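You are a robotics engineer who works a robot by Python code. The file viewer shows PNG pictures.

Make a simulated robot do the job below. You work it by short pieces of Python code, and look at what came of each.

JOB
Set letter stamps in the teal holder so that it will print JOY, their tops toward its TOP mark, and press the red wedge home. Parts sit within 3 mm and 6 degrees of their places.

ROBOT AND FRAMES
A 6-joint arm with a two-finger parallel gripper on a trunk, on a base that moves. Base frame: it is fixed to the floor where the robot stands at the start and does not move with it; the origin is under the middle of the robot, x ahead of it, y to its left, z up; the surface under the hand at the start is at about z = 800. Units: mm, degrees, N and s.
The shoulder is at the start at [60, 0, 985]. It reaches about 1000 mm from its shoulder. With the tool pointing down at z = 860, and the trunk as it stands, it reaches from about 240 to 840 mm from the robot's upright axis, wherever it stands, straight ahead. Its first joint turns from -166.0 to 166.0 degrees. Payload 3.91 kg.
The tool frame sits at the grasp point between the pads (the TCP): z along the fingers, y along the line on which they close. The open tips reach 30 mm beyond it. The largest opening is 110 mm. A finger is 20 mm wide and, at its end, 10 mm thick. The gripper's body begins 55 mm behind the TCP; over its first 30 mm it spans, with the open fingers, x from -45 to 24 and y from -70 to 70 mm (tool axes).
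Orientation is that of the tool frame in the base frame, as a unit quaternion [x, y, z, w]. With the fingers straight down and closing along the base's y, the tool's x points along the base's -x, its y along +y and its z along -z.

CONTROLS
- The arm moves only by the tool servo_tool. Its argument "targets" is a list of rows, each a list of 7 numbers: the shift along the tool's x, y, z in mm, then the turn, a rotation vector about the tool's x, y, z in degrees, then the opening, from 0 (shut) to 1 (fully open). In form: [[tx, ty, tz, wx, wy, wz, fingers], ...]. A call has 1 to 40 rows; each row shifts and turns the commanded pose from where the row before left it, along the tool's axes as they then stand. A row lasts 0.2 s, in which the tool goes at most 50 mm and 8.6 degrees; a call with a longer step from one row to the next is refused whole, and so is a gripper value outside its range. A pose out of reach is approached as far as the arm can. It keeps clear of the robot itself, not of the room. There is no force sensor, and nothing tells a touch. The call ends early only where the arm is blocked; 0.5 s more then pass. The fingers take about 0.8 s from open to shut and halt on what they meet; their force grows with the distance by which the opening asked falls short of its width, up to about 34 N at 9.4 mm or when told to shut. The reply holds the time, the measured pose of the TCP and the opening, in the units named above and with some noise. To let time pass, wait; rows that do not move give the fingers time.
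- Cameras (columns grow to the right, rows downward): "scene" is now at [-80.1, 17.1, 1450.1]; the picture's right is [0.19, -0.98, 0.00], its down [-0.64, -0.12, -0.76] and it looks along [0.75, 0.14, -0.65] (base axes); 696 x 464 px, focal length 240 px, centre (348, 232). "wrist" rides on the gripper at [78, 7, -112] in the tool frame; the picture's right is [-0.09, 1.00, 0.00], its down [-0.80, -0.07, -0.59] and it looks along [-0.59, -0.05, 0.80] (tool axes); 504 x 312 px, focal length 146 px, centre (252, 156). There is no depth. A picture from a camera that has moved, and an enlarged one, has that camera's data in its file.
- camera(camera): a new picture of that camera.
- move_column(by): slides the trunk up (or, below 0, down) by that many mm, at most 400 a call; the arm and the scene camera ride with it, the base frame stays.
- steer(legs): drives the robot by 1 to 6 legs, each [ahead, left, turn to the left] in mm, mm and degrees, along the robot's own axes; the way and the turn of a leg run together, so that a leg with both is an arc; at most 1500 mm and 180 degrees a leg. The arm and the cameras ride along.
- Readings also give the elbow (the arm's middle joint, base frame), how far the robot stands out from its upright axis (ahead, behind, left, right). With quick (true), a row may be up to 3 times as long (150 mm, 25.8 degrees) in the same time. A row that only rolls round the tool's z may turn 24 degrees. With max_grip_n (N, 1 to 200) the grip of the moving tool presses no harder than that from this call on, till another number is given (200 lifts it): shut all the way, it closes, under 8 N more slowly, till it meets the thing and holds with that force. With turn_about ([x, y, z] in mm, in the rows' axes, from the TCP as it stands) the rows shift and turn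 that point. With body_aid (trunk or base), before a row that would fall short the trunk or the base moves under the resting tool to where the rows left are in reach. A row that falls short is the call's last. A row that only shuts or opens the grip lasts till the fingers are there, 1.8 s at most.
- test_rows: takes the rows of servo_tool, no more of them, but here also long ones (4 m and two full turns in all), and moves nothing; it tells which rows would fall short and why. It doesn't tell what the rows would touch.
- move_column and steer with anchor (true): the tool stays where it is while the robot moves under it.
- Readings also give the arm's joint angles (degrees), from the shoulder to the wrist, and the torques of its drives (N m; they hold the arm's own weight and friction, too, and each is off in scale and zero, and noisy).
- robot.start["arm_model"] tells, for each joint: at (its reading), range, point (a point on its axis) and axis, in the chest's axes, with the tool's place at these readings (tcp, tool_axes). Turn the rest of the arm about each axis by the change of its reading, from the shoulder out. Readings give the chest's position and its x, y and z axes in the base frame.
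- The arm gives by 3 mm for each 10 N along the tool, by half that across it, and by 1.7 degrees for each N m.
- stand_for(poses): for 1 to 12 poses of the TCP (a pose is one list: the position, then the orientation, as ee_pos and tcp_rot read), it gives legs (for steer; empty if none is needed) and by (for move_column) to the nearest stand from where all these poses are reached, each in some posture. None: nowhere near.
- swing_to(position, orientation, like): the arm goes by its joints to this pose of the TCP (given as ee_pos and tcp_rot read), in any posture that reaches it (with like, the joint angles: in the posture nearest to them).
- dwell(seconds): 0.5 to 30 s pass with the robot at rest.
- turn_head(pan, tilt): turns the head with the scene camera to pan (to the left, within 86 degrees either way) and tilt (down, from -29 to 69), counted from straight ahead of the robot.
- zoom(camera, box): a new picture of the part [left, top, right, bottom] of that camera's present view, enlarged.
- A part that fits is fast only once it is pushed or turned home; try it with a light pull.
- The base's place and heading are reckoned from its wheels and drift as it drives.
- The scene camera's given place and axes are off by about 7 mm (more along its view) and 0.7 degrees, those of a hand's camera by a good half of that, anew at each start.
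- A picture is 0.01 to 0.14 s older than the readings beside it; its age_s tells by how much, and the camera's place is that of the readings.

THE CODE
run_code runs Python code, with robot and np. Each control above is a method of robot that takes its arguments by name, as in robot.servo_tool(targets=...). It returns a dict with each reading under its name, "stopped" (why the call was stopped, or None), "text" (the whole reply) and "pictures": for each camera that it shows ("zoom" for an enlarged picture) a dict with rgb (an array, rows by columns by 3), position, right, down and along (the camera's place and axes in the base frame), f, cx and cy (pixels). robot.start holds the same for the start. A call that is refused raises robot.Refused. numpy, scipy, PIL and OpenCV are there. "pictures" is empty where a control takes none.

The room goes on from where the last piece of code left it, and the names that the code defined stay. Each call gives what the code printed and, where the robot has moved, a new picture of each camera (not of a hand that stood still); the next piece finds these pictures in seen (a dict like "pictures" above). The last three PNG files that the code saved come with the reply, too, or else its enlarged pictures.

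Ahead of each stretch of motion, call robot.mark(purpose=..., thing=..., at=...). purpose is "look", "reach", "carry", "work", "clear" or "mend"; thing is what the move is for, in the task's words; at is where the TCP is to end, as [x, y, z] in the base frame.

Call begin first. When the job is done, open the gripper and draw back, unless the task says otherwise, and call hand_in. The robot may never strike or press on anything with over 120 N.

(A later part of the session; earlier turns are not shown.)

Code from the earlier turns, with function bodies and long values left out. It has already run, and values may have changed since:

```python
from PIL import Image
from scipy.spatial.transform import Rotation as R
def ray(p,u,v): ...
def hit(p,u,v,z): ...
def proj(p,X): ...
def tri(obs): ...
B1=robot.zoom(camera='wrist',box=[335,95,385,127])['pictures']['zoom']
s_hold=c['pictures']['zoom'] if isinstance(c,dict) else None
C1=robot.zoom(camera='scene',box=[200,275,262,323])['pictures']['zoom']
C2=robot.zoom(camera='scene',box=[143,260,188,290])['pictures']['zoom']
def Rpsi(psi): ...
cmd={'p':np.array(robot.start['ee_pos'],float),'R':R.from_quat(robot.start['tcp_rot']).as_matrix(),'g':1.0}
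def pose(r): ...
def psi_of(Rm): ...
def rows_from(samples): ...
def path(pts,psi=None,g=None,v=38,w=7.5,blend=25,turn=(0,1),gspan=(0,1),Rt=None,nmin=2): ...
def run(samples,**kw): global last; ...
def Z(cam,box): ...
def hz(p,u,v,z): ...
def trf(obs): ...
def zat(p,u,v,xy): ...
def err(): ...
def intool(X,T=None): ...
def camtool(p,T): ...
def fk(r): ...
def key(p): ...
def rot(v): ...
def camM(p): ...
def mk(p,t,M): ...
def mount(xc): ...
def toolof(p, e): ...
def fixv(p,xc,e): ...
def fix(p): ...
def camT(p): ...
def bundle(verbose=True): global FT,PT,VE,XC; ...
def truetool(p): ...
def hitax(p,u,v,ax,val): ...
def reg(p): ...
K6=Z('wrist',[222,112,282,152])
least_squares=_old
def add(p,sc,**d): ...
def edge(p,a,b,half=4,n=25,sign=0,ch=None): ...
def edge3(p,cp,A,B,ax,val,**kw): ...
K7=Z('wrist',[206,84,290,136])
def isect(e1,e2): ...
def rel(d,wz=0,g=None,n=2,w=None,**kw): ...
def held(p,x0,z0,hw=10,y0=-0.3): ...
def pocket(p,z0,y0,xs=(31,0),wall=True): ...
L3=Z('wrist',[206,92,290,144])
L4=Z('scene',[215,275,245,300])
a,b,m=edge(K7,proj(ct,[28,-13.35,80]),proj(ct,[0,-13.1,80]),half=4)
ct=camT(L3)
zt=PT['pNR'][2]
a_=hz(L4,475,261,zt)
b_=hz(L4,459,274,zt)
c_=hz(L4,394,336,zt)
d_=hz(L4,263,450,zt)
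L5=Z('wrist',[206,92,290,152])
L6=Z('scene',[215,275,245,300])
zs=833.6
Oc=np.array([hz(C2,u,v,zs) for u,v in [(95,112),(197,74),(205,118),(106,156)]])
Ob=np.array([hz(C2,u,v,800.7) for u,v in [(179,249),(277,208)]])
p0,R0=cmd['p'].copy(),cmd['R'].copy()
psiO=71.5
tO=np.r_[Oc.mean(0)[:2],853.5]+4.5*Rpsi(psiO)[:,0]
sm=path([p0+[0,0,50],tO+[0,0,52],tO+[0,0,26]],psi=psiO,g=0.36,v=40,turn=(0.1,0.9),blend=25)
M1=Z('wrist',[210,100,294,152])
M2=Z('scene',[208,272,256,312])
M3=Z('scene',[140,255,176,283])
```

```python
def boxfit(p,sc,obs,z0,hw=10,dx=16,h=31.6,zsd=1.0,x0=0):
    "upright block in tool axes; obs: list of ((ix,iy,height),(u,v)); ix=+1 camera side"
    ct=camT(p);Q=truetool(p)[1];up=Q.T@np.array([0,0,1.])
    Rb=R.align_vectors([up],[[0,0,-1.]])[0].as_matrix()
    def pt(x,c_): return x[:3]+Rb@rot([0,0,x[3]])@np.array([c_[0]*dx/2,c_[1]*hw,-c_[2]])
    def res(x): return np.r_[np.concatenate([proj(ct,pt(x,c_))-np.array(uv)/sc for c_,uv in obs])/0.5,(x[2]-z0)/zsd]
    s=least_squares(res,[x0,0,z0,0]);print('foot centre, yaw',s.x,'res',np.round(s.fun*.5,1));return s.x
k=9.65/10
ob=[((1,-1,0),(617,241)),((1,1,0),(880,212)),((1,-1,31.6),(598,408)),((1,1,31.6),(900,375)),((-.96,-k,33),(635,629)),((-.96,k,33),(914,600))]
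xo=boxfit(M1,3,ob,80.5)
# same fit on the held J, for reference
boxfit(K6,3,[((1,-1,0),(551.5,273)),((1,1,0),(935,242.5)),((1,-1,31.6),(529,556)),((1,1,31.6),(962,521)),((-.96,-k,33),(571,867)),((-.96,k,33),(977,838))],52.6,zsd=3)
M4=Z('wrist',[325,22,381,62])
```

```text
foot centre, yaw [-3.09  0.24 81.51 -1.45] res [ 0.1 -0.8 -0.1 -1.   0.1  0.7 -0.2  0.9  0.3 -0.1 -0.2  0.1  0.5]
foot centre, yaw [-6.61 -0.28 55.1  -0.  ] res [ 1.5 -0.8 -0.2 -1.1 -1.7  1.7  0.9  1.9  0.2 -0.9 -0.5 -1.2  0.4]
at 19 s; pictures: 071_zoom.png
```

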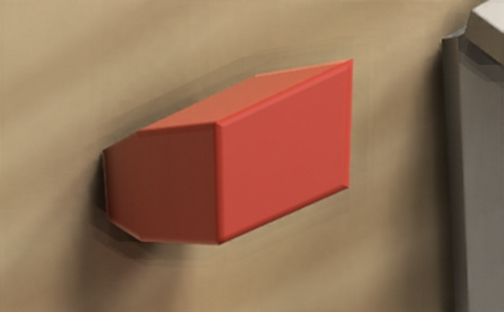

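```python
p0,R0=cmd['p'].copy(),cmd['R'].copy();R1=R0@rot([0,0,-1.45])
q=p0+R0@np.array([3.1,0.4,27.0])
robot.mark(purpose='reach',thing='letter stamp O',at=q.tolist())
run([(p0+R0@np.array([2,0.3,8]),R0@rot([0,0,-1]),0.34),(p0+R0@np.array([3.1,0.4,20]),R1,0.32),(q,R1,0.30),(q,R1,0.28),(q,R1,0.0)],max_grip_n=18)
N1=Z('wrist',[222,112,282,152]);reg(N1);N2=Z('scene',[140,255,176,283])
Image.fromarray(N1['rgb']).resize((1512,936),Image.BICUBIC).save('a.png');Image.fromarray(N2['rgb']).save('b.png')
```

```text
n 5 t 21.3 stopped None pos [ 759.8 -143.   853.6] err [-0.42 -0.37  1.1 ] psi 72.86 roterr [-0.1   0.13 -0.09] grip 19.3 tq [-0.25, -30.92, -0.86, -8.29, -1.12, 0.08, -0.09]
at 21 s; pictures: scene, wrist, a.png, b.png
```

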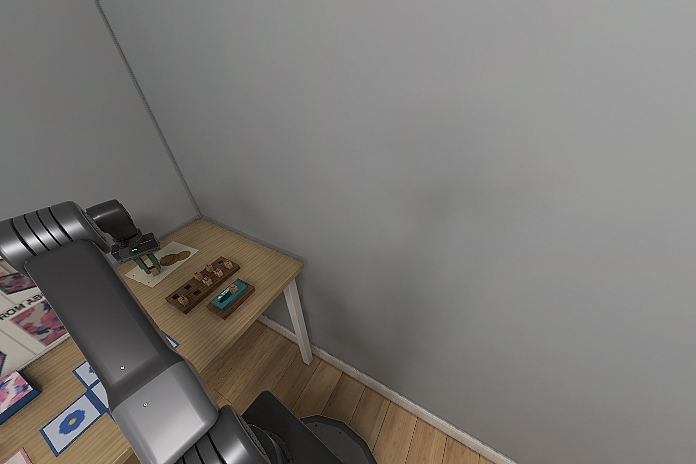

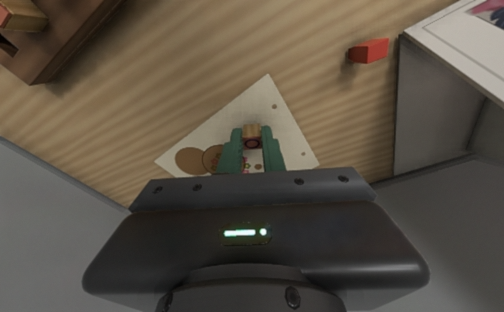

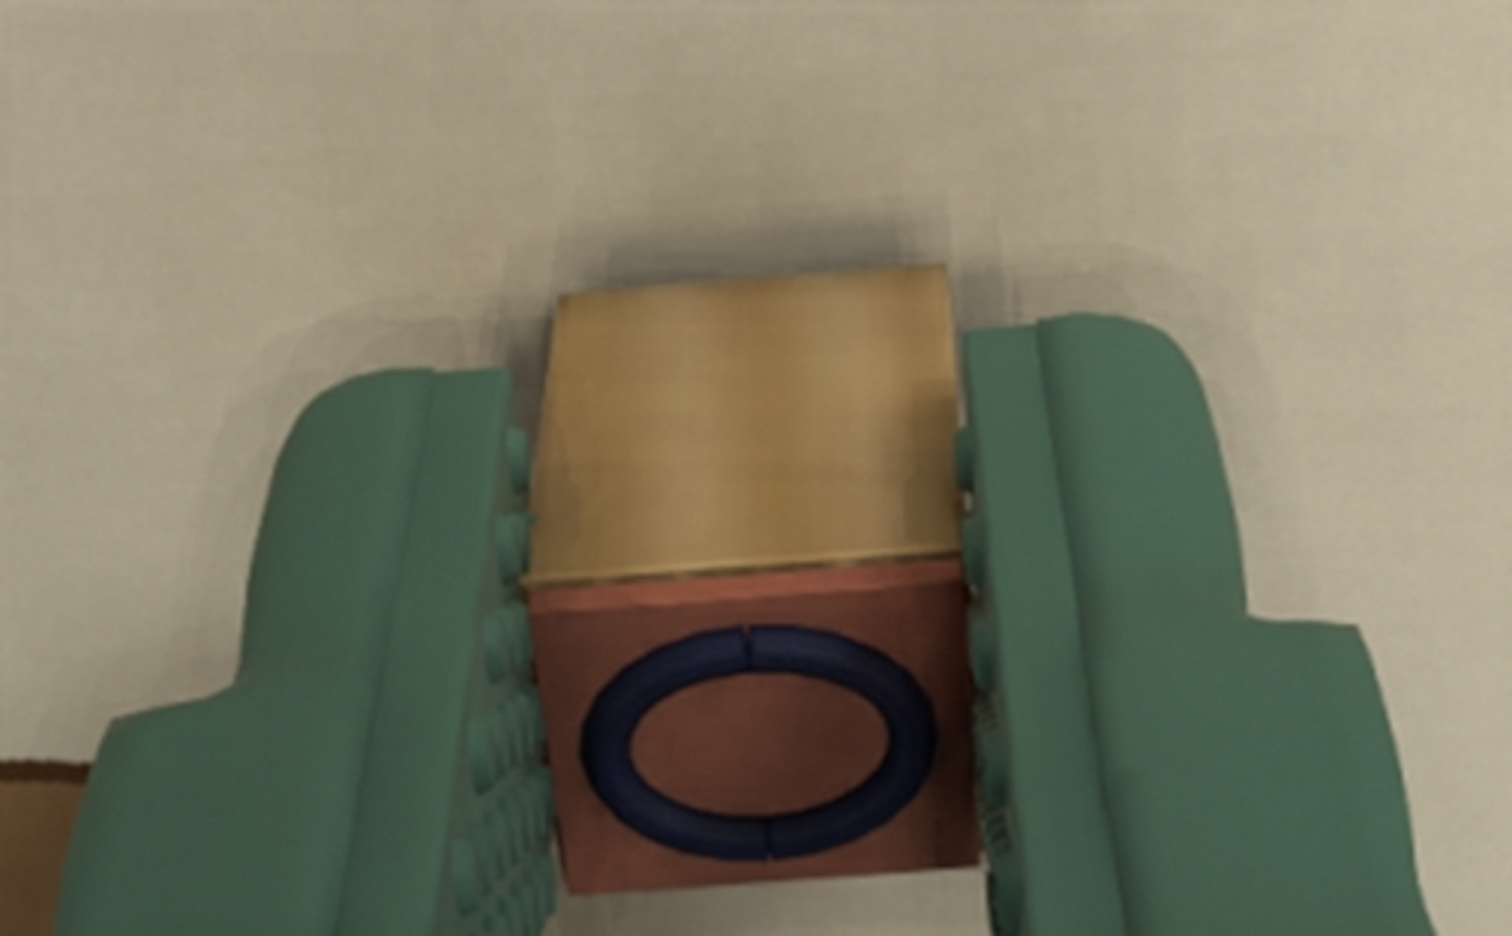

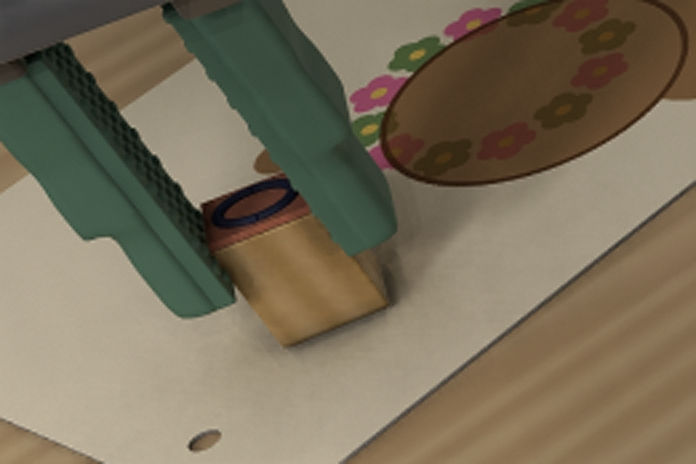

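```python
psiH=6.5
tgt=np.array([446.8,-221.4,887.0])
robot.mark(purpose='carry',thing='letter stamp O',at=[448.5,-227.5,866])
p0=cmd['p'].copy()
run(path([p0+[0,0,66],tgt+[0,0,36],tgt],psi=psiH,v=38,turn=(0.1,0.88),blend=24))
O1=Z('wrist',[206,92,290,144]);reg(O1)
O2=Z('scene',[212,277,242,302])
pocket(O1,56,-0.2,xs=(22,2),wall=False);held(O1,1.1,52.6,y0=0)
Image.fromarray(O1['rgb']).resize((1512,936),Image.BICUBIC).save('a.png');Image.fromarray(O2['rgb']).save('b.png')
```

```text
n 15 t 24.8 stopped None pos [ 446.1 -221.2  888.3] err [-0.7  0.2  1.3] psi 6.57 roterr [-0.08 -0.09  0.07] grip 19.3 tq [-1.21, -17.96, -0.91, -6.09, -1.0, -0.07, -0.02]
rim z 56.76 outer centre y at x=2: 0.46 yaw 0.58 res 0.04 0.04
held bottom [  1.36 -10.09  52.6 ] [ 1.28 10.35 52.6 ] w 20.44 cy 0.13 yaw 0.23 0.04889754953774994 0.039166796930919734 0.1391158307764162
at 25 s; pictures: scene, wrist, a.png, b.png
```

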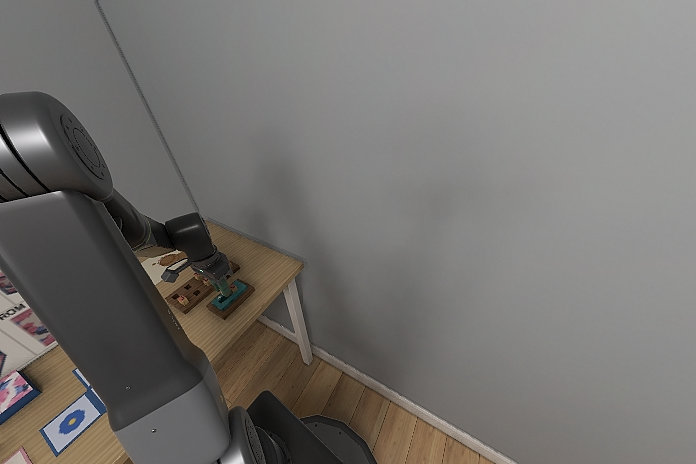

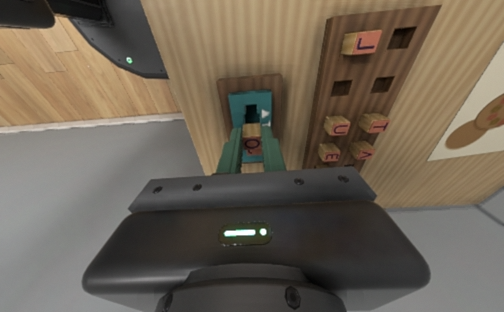

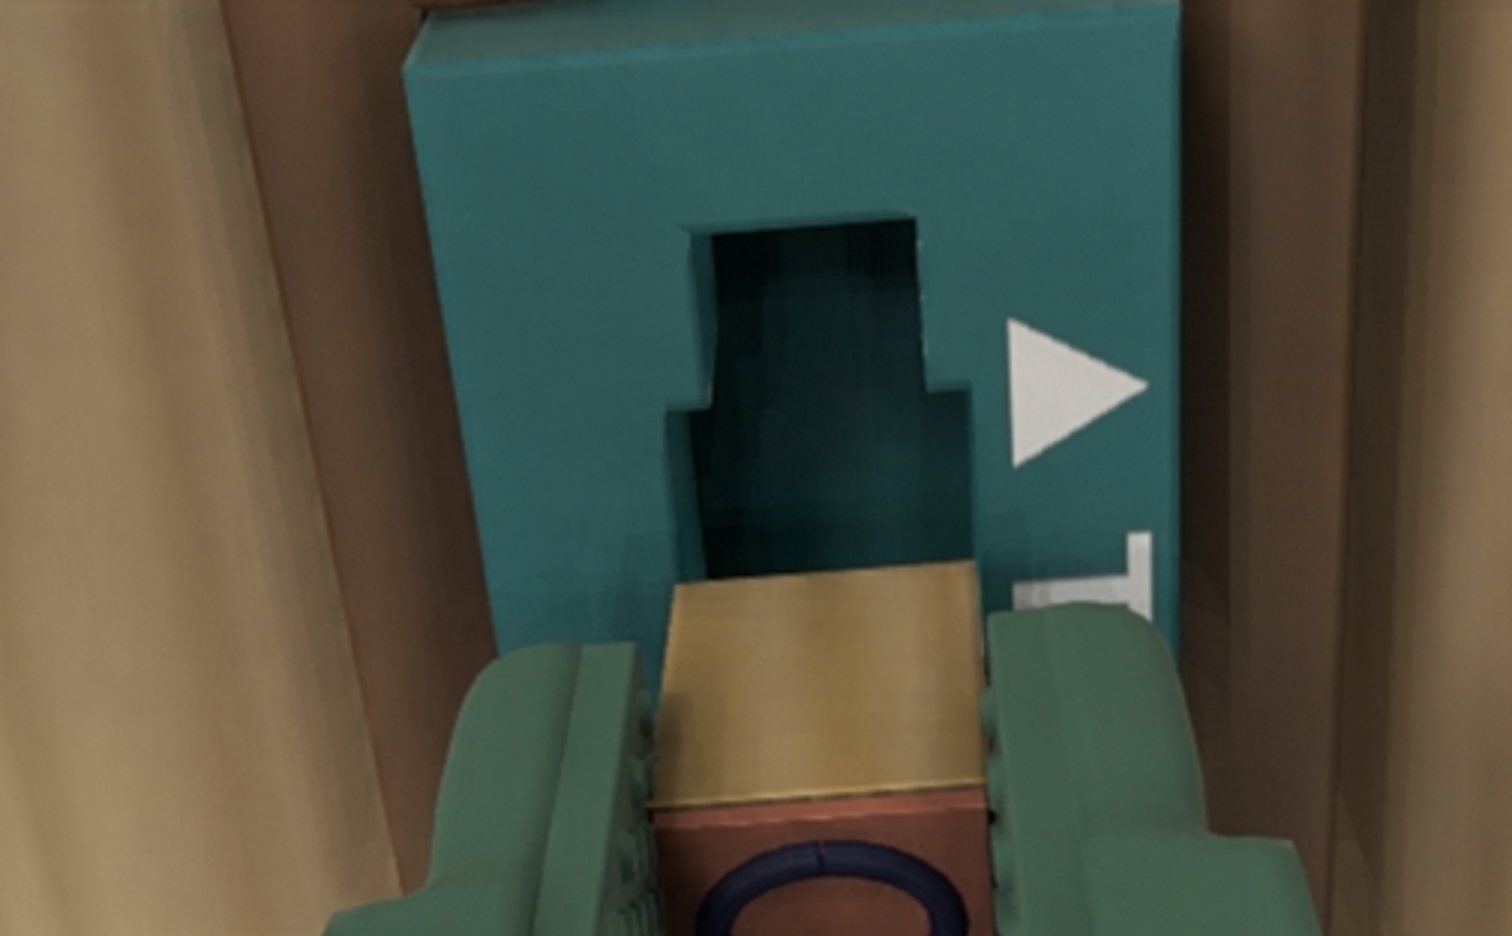

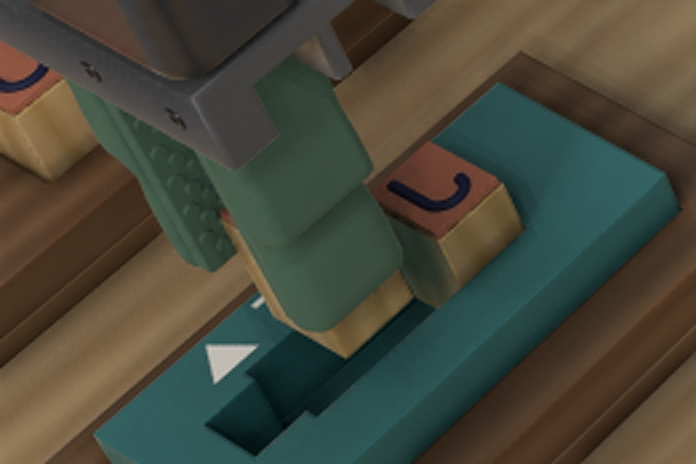

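```python
ct=camT(O1);print('step',[hitax(ct,u/3,v/3,2,56.76) for u,v in [(667,409),(970,388)]])
p0,R0=cmd['p'].copy(),cmd['R'].copy();R1=R0@rot([0,0,0.3])
run([(p0+R0@np.array(d),R1,0.) for d in ([0,0.15,2],[0,0.15,4.5],[0,0.15,7.2])])
O3=Z('wrist',[206,92,290,144]);reg(O3)
z=pocket(O3,49.6,0.2,xs=(22,5),wall=False);held(O3,1.2,52.6,y0=0)
Image.fromarray(O3['rgb']).resize((1512,936),Image.BICUBIC).save('a.png')
```

```text
step [array([11.98, -9.54, 56.76]), array([11.65, 10.69, 56.76])]
n 3 t 25.9 stopped None pos [ 447.  -221.9  881. ] err [ 0.05 -0.52  1.2 ] psi 6.16 roterr [ 0.    0.   -0.04] grip 19.3 tq [-0.45, -18.09, -0.94, -5.27, -0.83, -0.03, -0.09]
rim z 48.45 outer centre y at x=5: 0.05 yaw 0.19 res 0.05 0.04
held bottom [  1.36 -10.11  52.6 ] [ 1.26 10.35 52.6 ] w 20.45 cy 0.12 yaw 0.29 0.07074944587390197 0.06074152466040417 0.10112065428839845
at 26 s; pictures: scene, wrist, a.png
```

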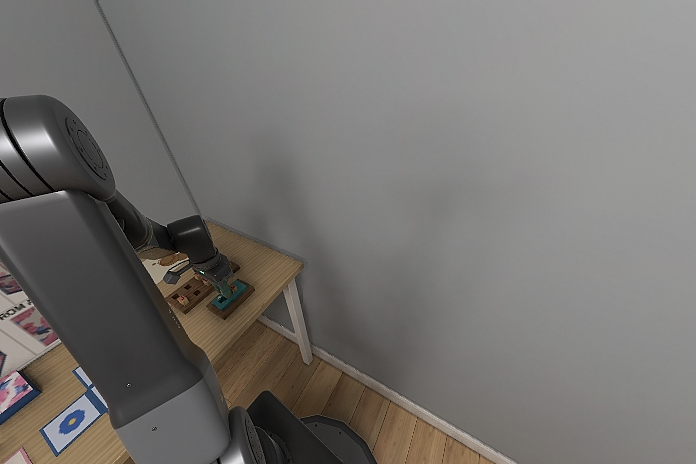

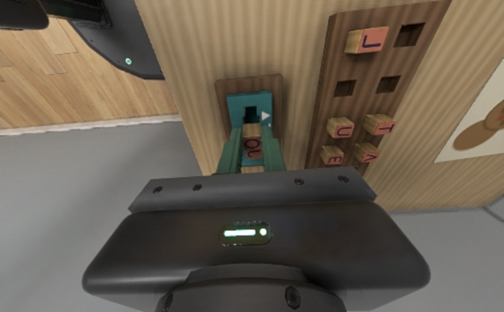

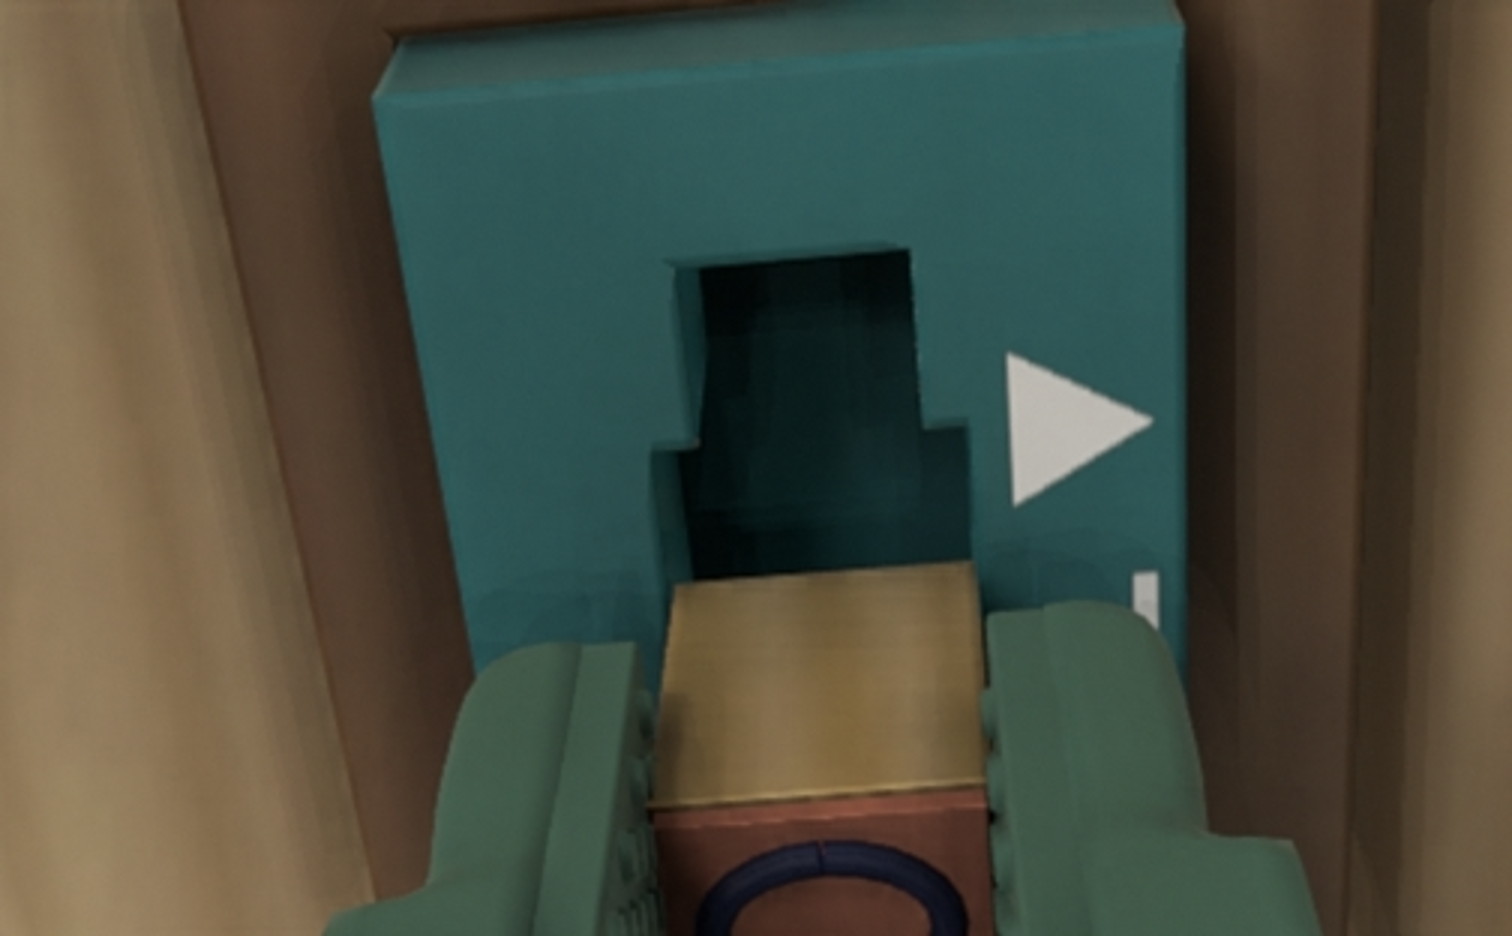

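```python
ct=camT(O3);st=np.mean([hitax(ct,u/3,v/3,2,48.45)[0] for u,v in [(651,451),(968,426)]]);gap=(1.3-16)-(st-33.8);print(st,gap)
p0,R0=cmd['p'].copy(),cmd['R'].copy();s_=gap+0.9
run([(p0+R0@np.array(d),R0,0.) for d in ([-0.1*s_,0,4.5],[-0.35*s_,0,9.5],[-0.75*s_,0,12.0],[-s_,0,12.4],[-s_,0,14.2])])
O4=Z('wrist',[206,100,290,170]);reg(O4)
z=pocket(O4,35,0.2,xs=(26,14),wall=False)
O5=Z('scene',[212,277,242,302])
Image.fromarray(O4['rgb']).resize((1512,936),Image.BICUBIC).save('a.png');Image.fromarray(O5['rgb']).save('b.png')
```

```text
12.35585398449323 6.744146015506768
n 5 t 27.3 stopped None pos [ 449.2 -228.7  866.8] err [1.43 0.28 1.2 ] psi 6.16 roterr [ 0.    0.   -0.04] grip 19.3 tq [-0.81, -18.75, -1.12, -5.91, -0.99, -0.07, -0.04]
rim z 34.57 outer centre y at x=14: 0.12 yaw -0.11 res 0.05 0.05
at 27 s; pictures: scene, wrist, a.png, b.png
```

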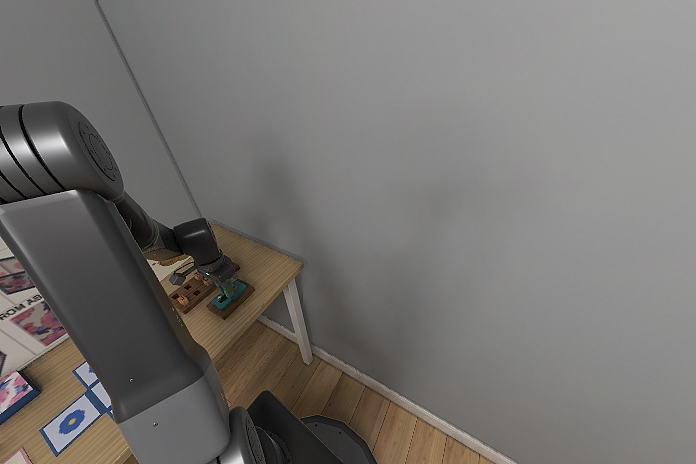

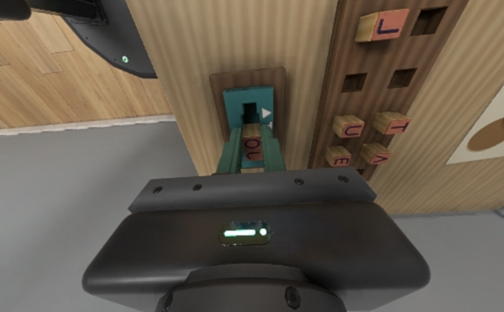

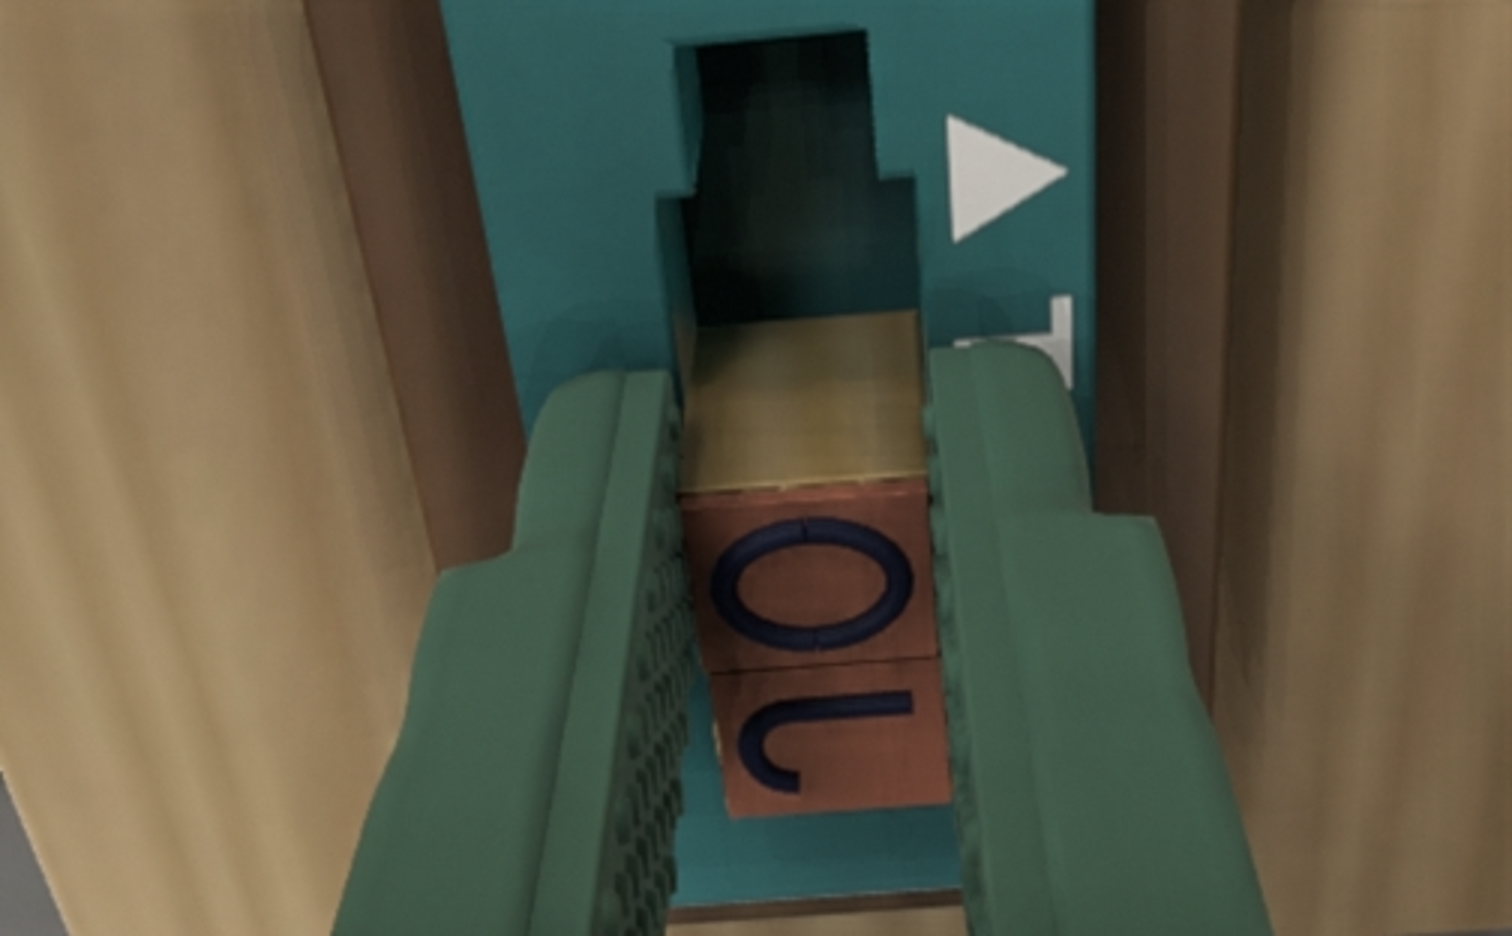

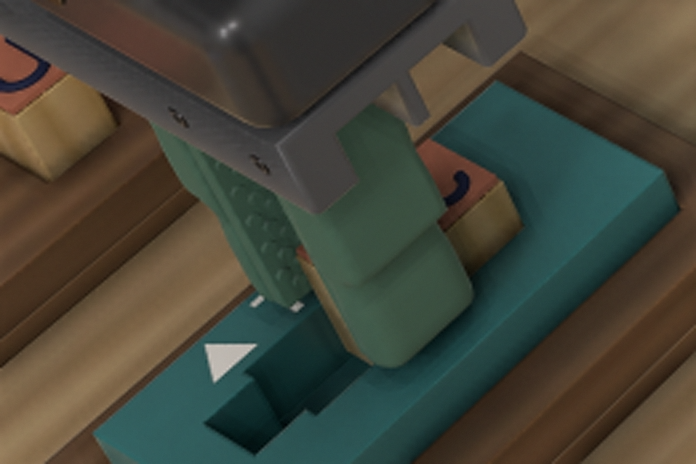

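```python
ct=camT(O4);st=np.mean([hitax(ct,u/3,v/3,2,34.57)[0] for u,v in [(657,198),(915,177)]])
fo=np.mean([hitax(ct,u/3,v/3,2,52.6)[0] for u,v in [(696,327),(917,311)]]);ft=np.mean([hitax(ct,u/3,v/3,2,20.8)[0] for u,v in [(680,492),(926,476)]]);print('step',st,'O face',fo,ft)
Yc=np.array([hz(B1,u,v,833.6) for u,v in [(319,129),(347,171),(271,226),(242,186)]]);print(Yc,Yc.mean(0))
top=(Yc[0]+Yc[1]-Yc[2]-Yc[3])/2;psiY=np.degrees(np.arctan2(top[1],top[0]));print('psiY',psiY)
cmdO=cmd['p'].copy()
if st-fo>17.0:
    robot.mark(purpose='clear',thing='letter stamp O',at=[448,-229,900])
    p0,R0=cmd['p'].copy(),cmd['R'].copy()
    run([(p0,R0,0.30)])
    tY=np.r_[Yc.mean(0)[:2],853.0]+5.5*Rpsi(psiY)[:,0]
    robot.mark(purpose='reach',thing='letter stamp Y',at=tY.tolist())
    sm=path([p0+[0,0,55],tY+[0,0,60],tY+[0,0,26]],psi=psiY,g=0.36,v=45,w=8.3,turn=(0.06,0.96),blend=28)
    print(robot.test_rows(targets=rows_from(sm))['text'])
    run(sm)
    Y1=Z('wrist',[210,100,294,152]);reg(Y1)
    Y2=Z('scene',[212,277,242,302])
    Image.fromarray(Y1['rgb']).resize((1512,936),Image.BICUBIC).save('a.png');Image.fromarray(Y2['rgb']).save('b.png')
```

```text
step 20.350160862821937 O face 1.2204328017570134 1.762816883455848
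[[501.43 277.08 833.6 ]
 [512.78 287.9  833.6 ]
 [525.8  274.38 833.6 ]
 [514.44 263.49 833.6 ]] [513.61 275.71 833.6 ]
psiY 133.83281084173916
n 1 t 28.1 stopped None pos [ 448.7 -229.1  867.1] err [ 0.93 -0.12  1.5 ] psi 6.16 roterr [ 0.    0.   -0.04] grip 33.1 tq [-0.49, -19.15, -0.59, -5.72, -0.94, 0.06, 0.01]
every row is in reach
n 22 t 33.6 stopped None pos [510.8 271.7 876.9] err [ 1.16 -0.2  -2.1 ] psi 133.69 roterr [-0.4   0.08 -0.14] grip 38.9 tq [-0.06, -22.04, -0.88, -6.45, -0.91, 0.1, -0.11]
at 34 s; pictures: scene, wrist, a.png, b.png
```

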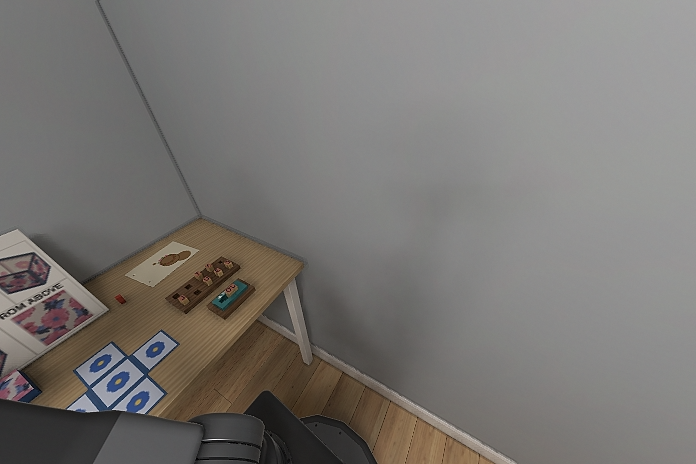

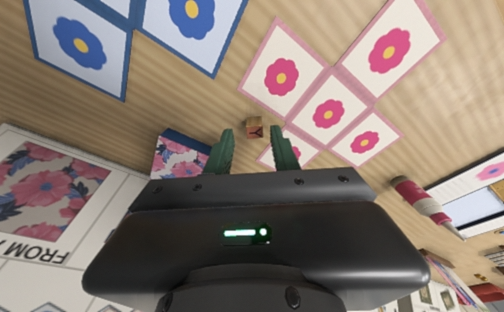

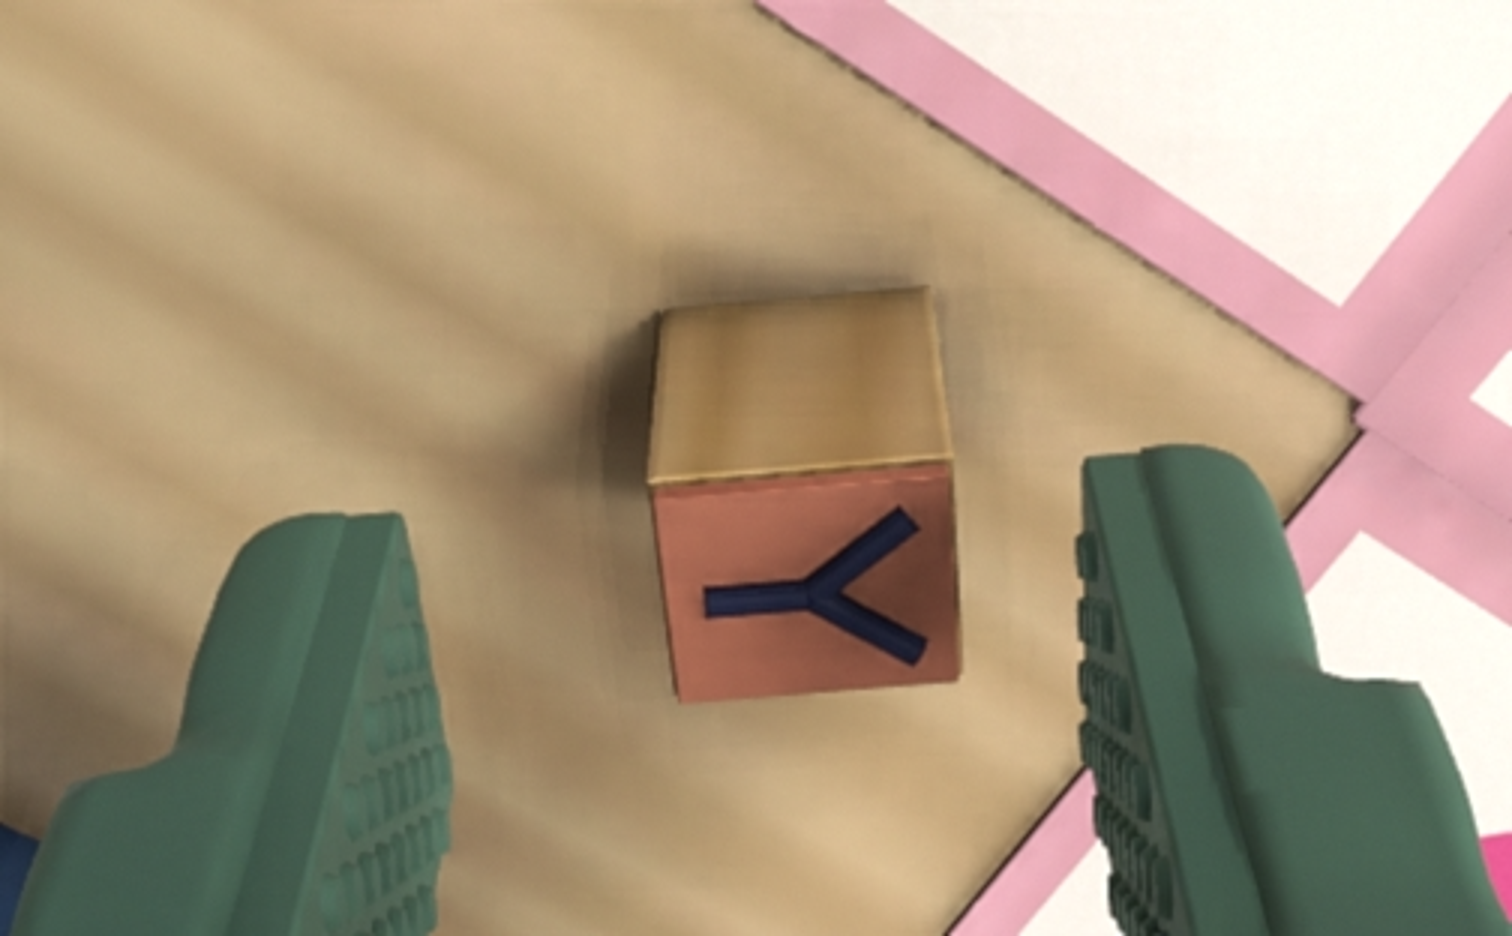

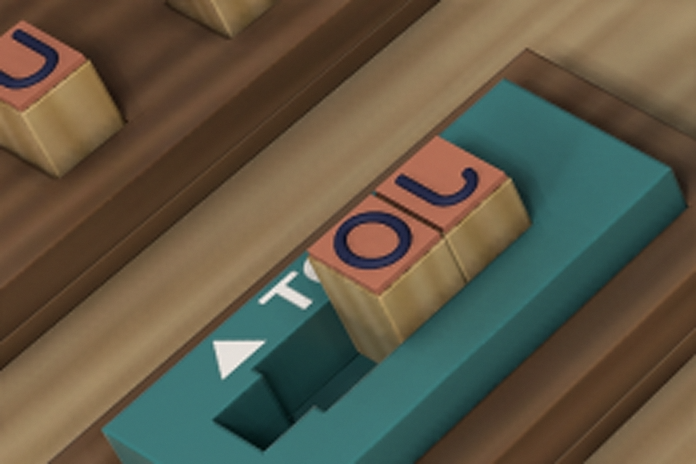

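```python
ob=[((1,-1,0),(660,311)),((1,1,0),(930,286)),((1,-1,31.6),(648,485)),((1,1,31.6),(953,458)),((-.96,-k,33),(679,703)),((-.96,k,33),(959,680))]
xy=boxfit(Y1,3,ob,77.5)
xo2=boxfit(N1,3,[((1,-1,0),(559,296)),((1,1,0),(946,265)),((1,-1,31.6),(524,583)),((1,1,31.6),(967,550)),((-.96,-k,33),(568,894)),((-.96,k,33),(980,864))],53.5,zsd=1)
```

```text
foot centre, yaw [-7.57  3.29 77.78 -0.48] res [ 1.3 -1.2 -0.8 -0.9  0.1  0.5 -0.7  0.8  0.2  0.2 -0.   0.3  0.1]
foot centre, yaw [-6.99 -0.16 53.16  0.32] res [-0.3 -1.6 -2.2 -1.   0.4  1.3  1.   1.6  1.1 -0.8 -0.4  0.  -0.2]
at 34 s; pictures: none, as the robot has not moved
```

```python
p0,R0=cmd['p'].copy(),cmd['R'].copy();R1=R0@rot([0,0,-0.6])
q=p0+R0@np.array([-1.3,3.3,23.8])
robot.mark(purpose='reach',thing='letter stamp Y',at=q.tolist())
run([(p0+R0@np.array([-0.9,2.2,7]),R1,0.34),(p0+R0@np.array([-1.3,3.3,17.5]),R1,0.32),(q,R1,0.30),(q,R1,0.28),(q,R1,0.0)],max_grip_n=18)
Y3=Z('wrist',[222,112,282,152]);reg(Y3)
Image.fromarray(Y3['rgb']).resize((1512,936),Image.BICUBIC).save('a.png')
Y4=Z('scene',[105,288,138,310]);Image.fromarray(Y4['rgb']).save('b.png')
```

```text
n 5 t 38.0 stopped None pos [507.1 274.1 853.5] err [-1.2  -1.08 -1.7 ] psi 134.56 roterr [0.   0.   0.13] grip 19.2 tq [-0.3, -21.99, -0.32, -6.23, -1.0, 0.04, -0.05]
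at 38 s; pictures: scene, wrist, a.png, b.png
```

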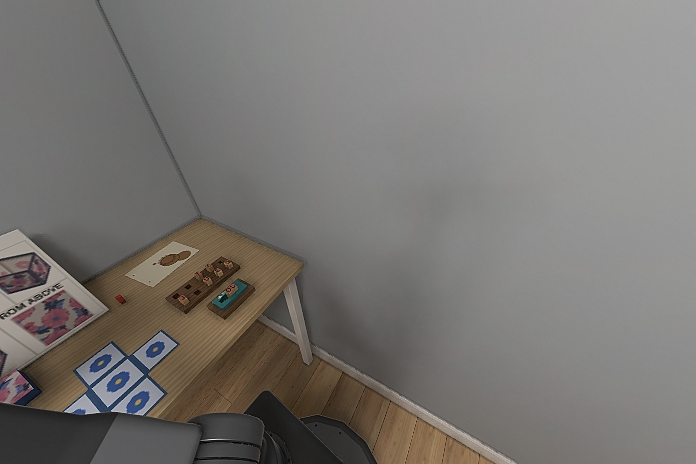

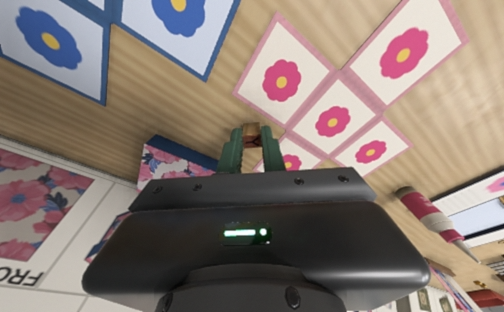

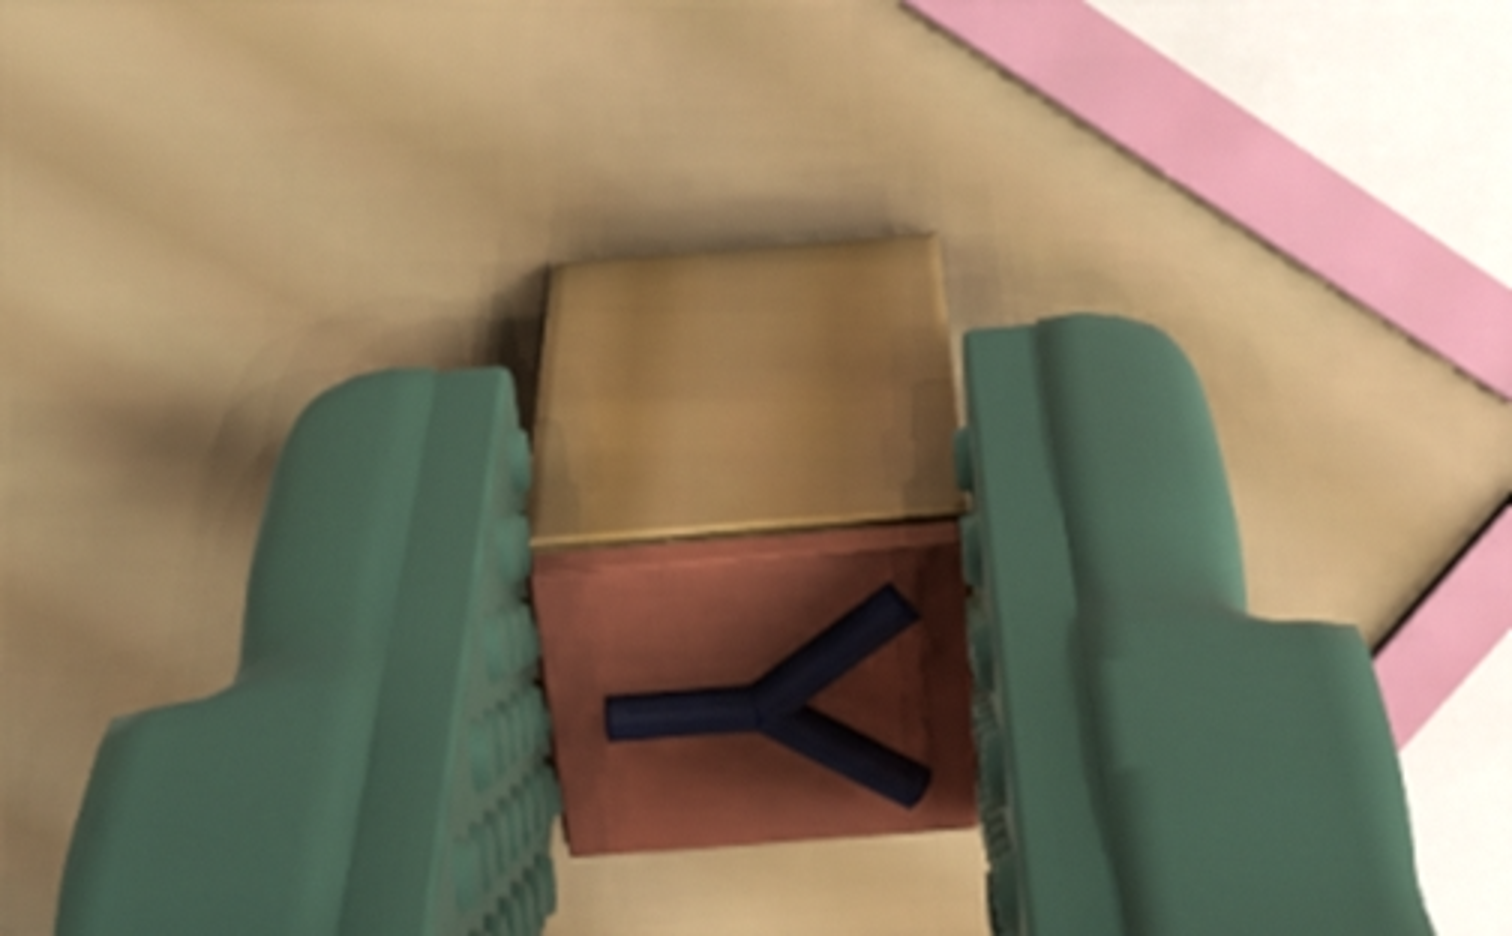

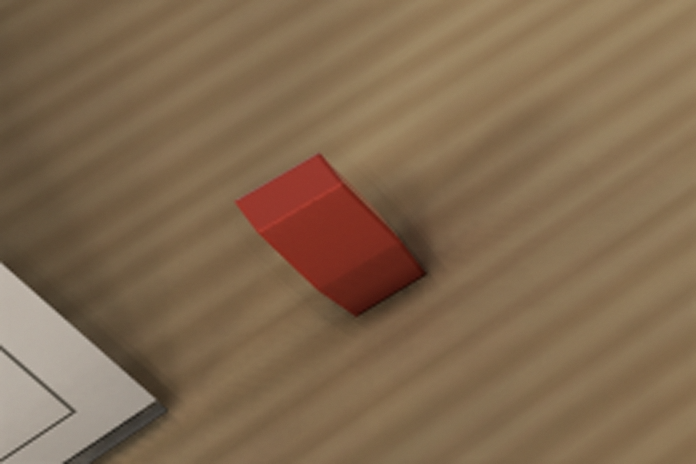

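```python
print(cmdO)
psiH=6.25
tgt=np.array([446.0,-211.1,887.0])
robot.mark(purpose='carry',thing='letter stamp Y',at=[446.3,-213,866])
p0=cmd['p'].copy()
run(path([p0+[0,0,62],tgt+[0,0,42],tgt],psi=psiH,v=45,w=8.3,turn=(0.04,0.92),blend=24))
Y5=Z('wrist',[206,92,290,144]);reg(Y5)
Y6=Z('scene',[212,277,242,302])
z=pocket(Y5,56,-0.2,xs=(14,0),wall=False);held(Y5,2.9,52.8,y0=-0.3)
Image.fromarray(Y5['rgb']).resize((1512,936),Image.BICUBIC).save('a.png');Image.fromarray(Y6['rgb']).save('b.png')
```

```text
[ 447.77 -228.98  865.6 ]
n 23 t 43.8 stopped None pos [ 446.  -211.7  886.8] err [ 0.  -0.6 -0.2] psi 6.24 roterr [ 0.09 -0.08 -0.01] grip 19.1 tq [-0.78, -18.23, -0.84, -6.06, -0.88, 0.12, 0.02]
rim z 55.84 outer centre y at x=0: 0.53 yaw -0.05 res 0.01 0.08
held bottom [  2.97 -10.18  52.8 ] [ 2.92  9.99 52.8 ] w 20.18 cy -0.10 yaw 0.12 0.06476496713640192 0.05361232255318166 0.08338669490788386
at 44 s; pictures: scene, wrist, a.png, b.png
```

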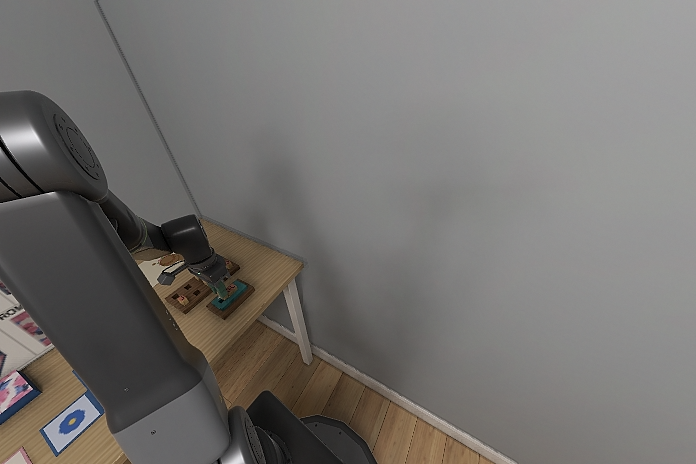

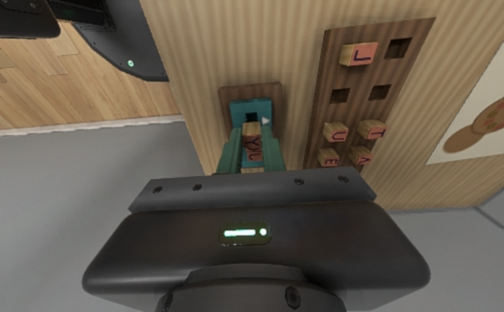

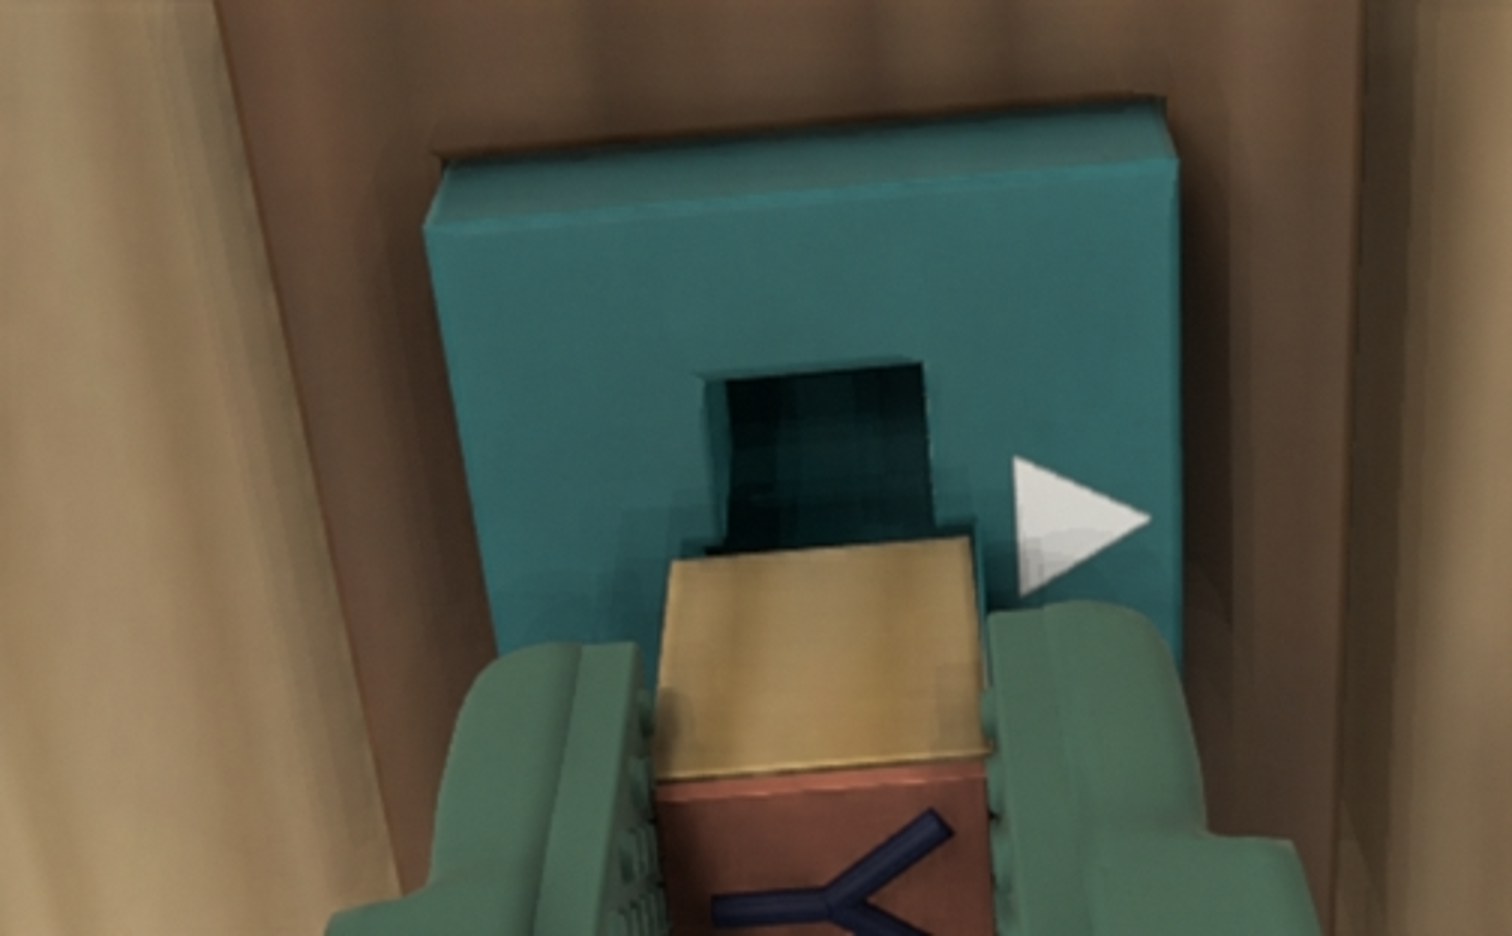

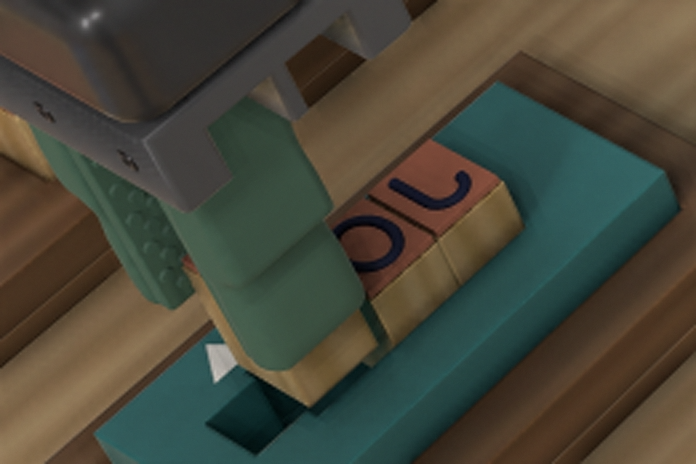

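```python
ct=camT(Y5);st=np.mean([hitax(ct,u/3,v/3,2,55.84)[0] for u,v in [(683,549),(975,529)]]);en=np.mean([hitax(ct,u/3,v/3,2,55.84)[0] for u,v in [(703,381),(923,362)]]);print(st,en)
dx=(st-1.3)-2.95;print(dx)
p0,R0=cmd['p'].copy(),cmd['R'].copy()
run([(p0+R0@np.array(d),R0,0.) for d in ([dx,0.45,0.8],[dx,0.45,2.2],[dx,0.45,4.2],[dx,0.45,6.5])])
Y7=Z('wrist',[206,92,290,144]);reg(Y7)
z=pocket(Y7,49.4,0,xs=(15,3),wall=False);held(Y7,2.9,52.8,y0=-0.2)
Y8=Z('scene',[212,277,242,302])
Image.fromarray(Y7['rgb']).resize((1512,936),Image.BICUBIC).save('a.png');Image.fromarray(Y8['rgb']).save('b.png')
```

```text
2.254997437508173 14.003724875352773
-1.995002562491827
n 4 t 44.9 stopped None pos [ 446.2 -213.4  881.9] err [-0.46 -0.37  1.4 ] psi 6.24 roterr [ 0.09 -0.08 -0.01] grip 19.1 tq [-0.21, -17.99, -0.76, -5.57, -0.86, 0.0, -0.06]
rim z 49.33 outer centre y at x=3: 0.20 yaw -0.03 res 0.01 0.09
held bottom [  2.98 -10.18  52.8 ] [ 2.86  9.84 52.8 ] w 20.02 cy -0.17 yaw 0.32 0.12771799492667002 0.08192561436574836 0.09904010928756085
at 45 s; pictures: scene, wrist, a.png, b.png
```

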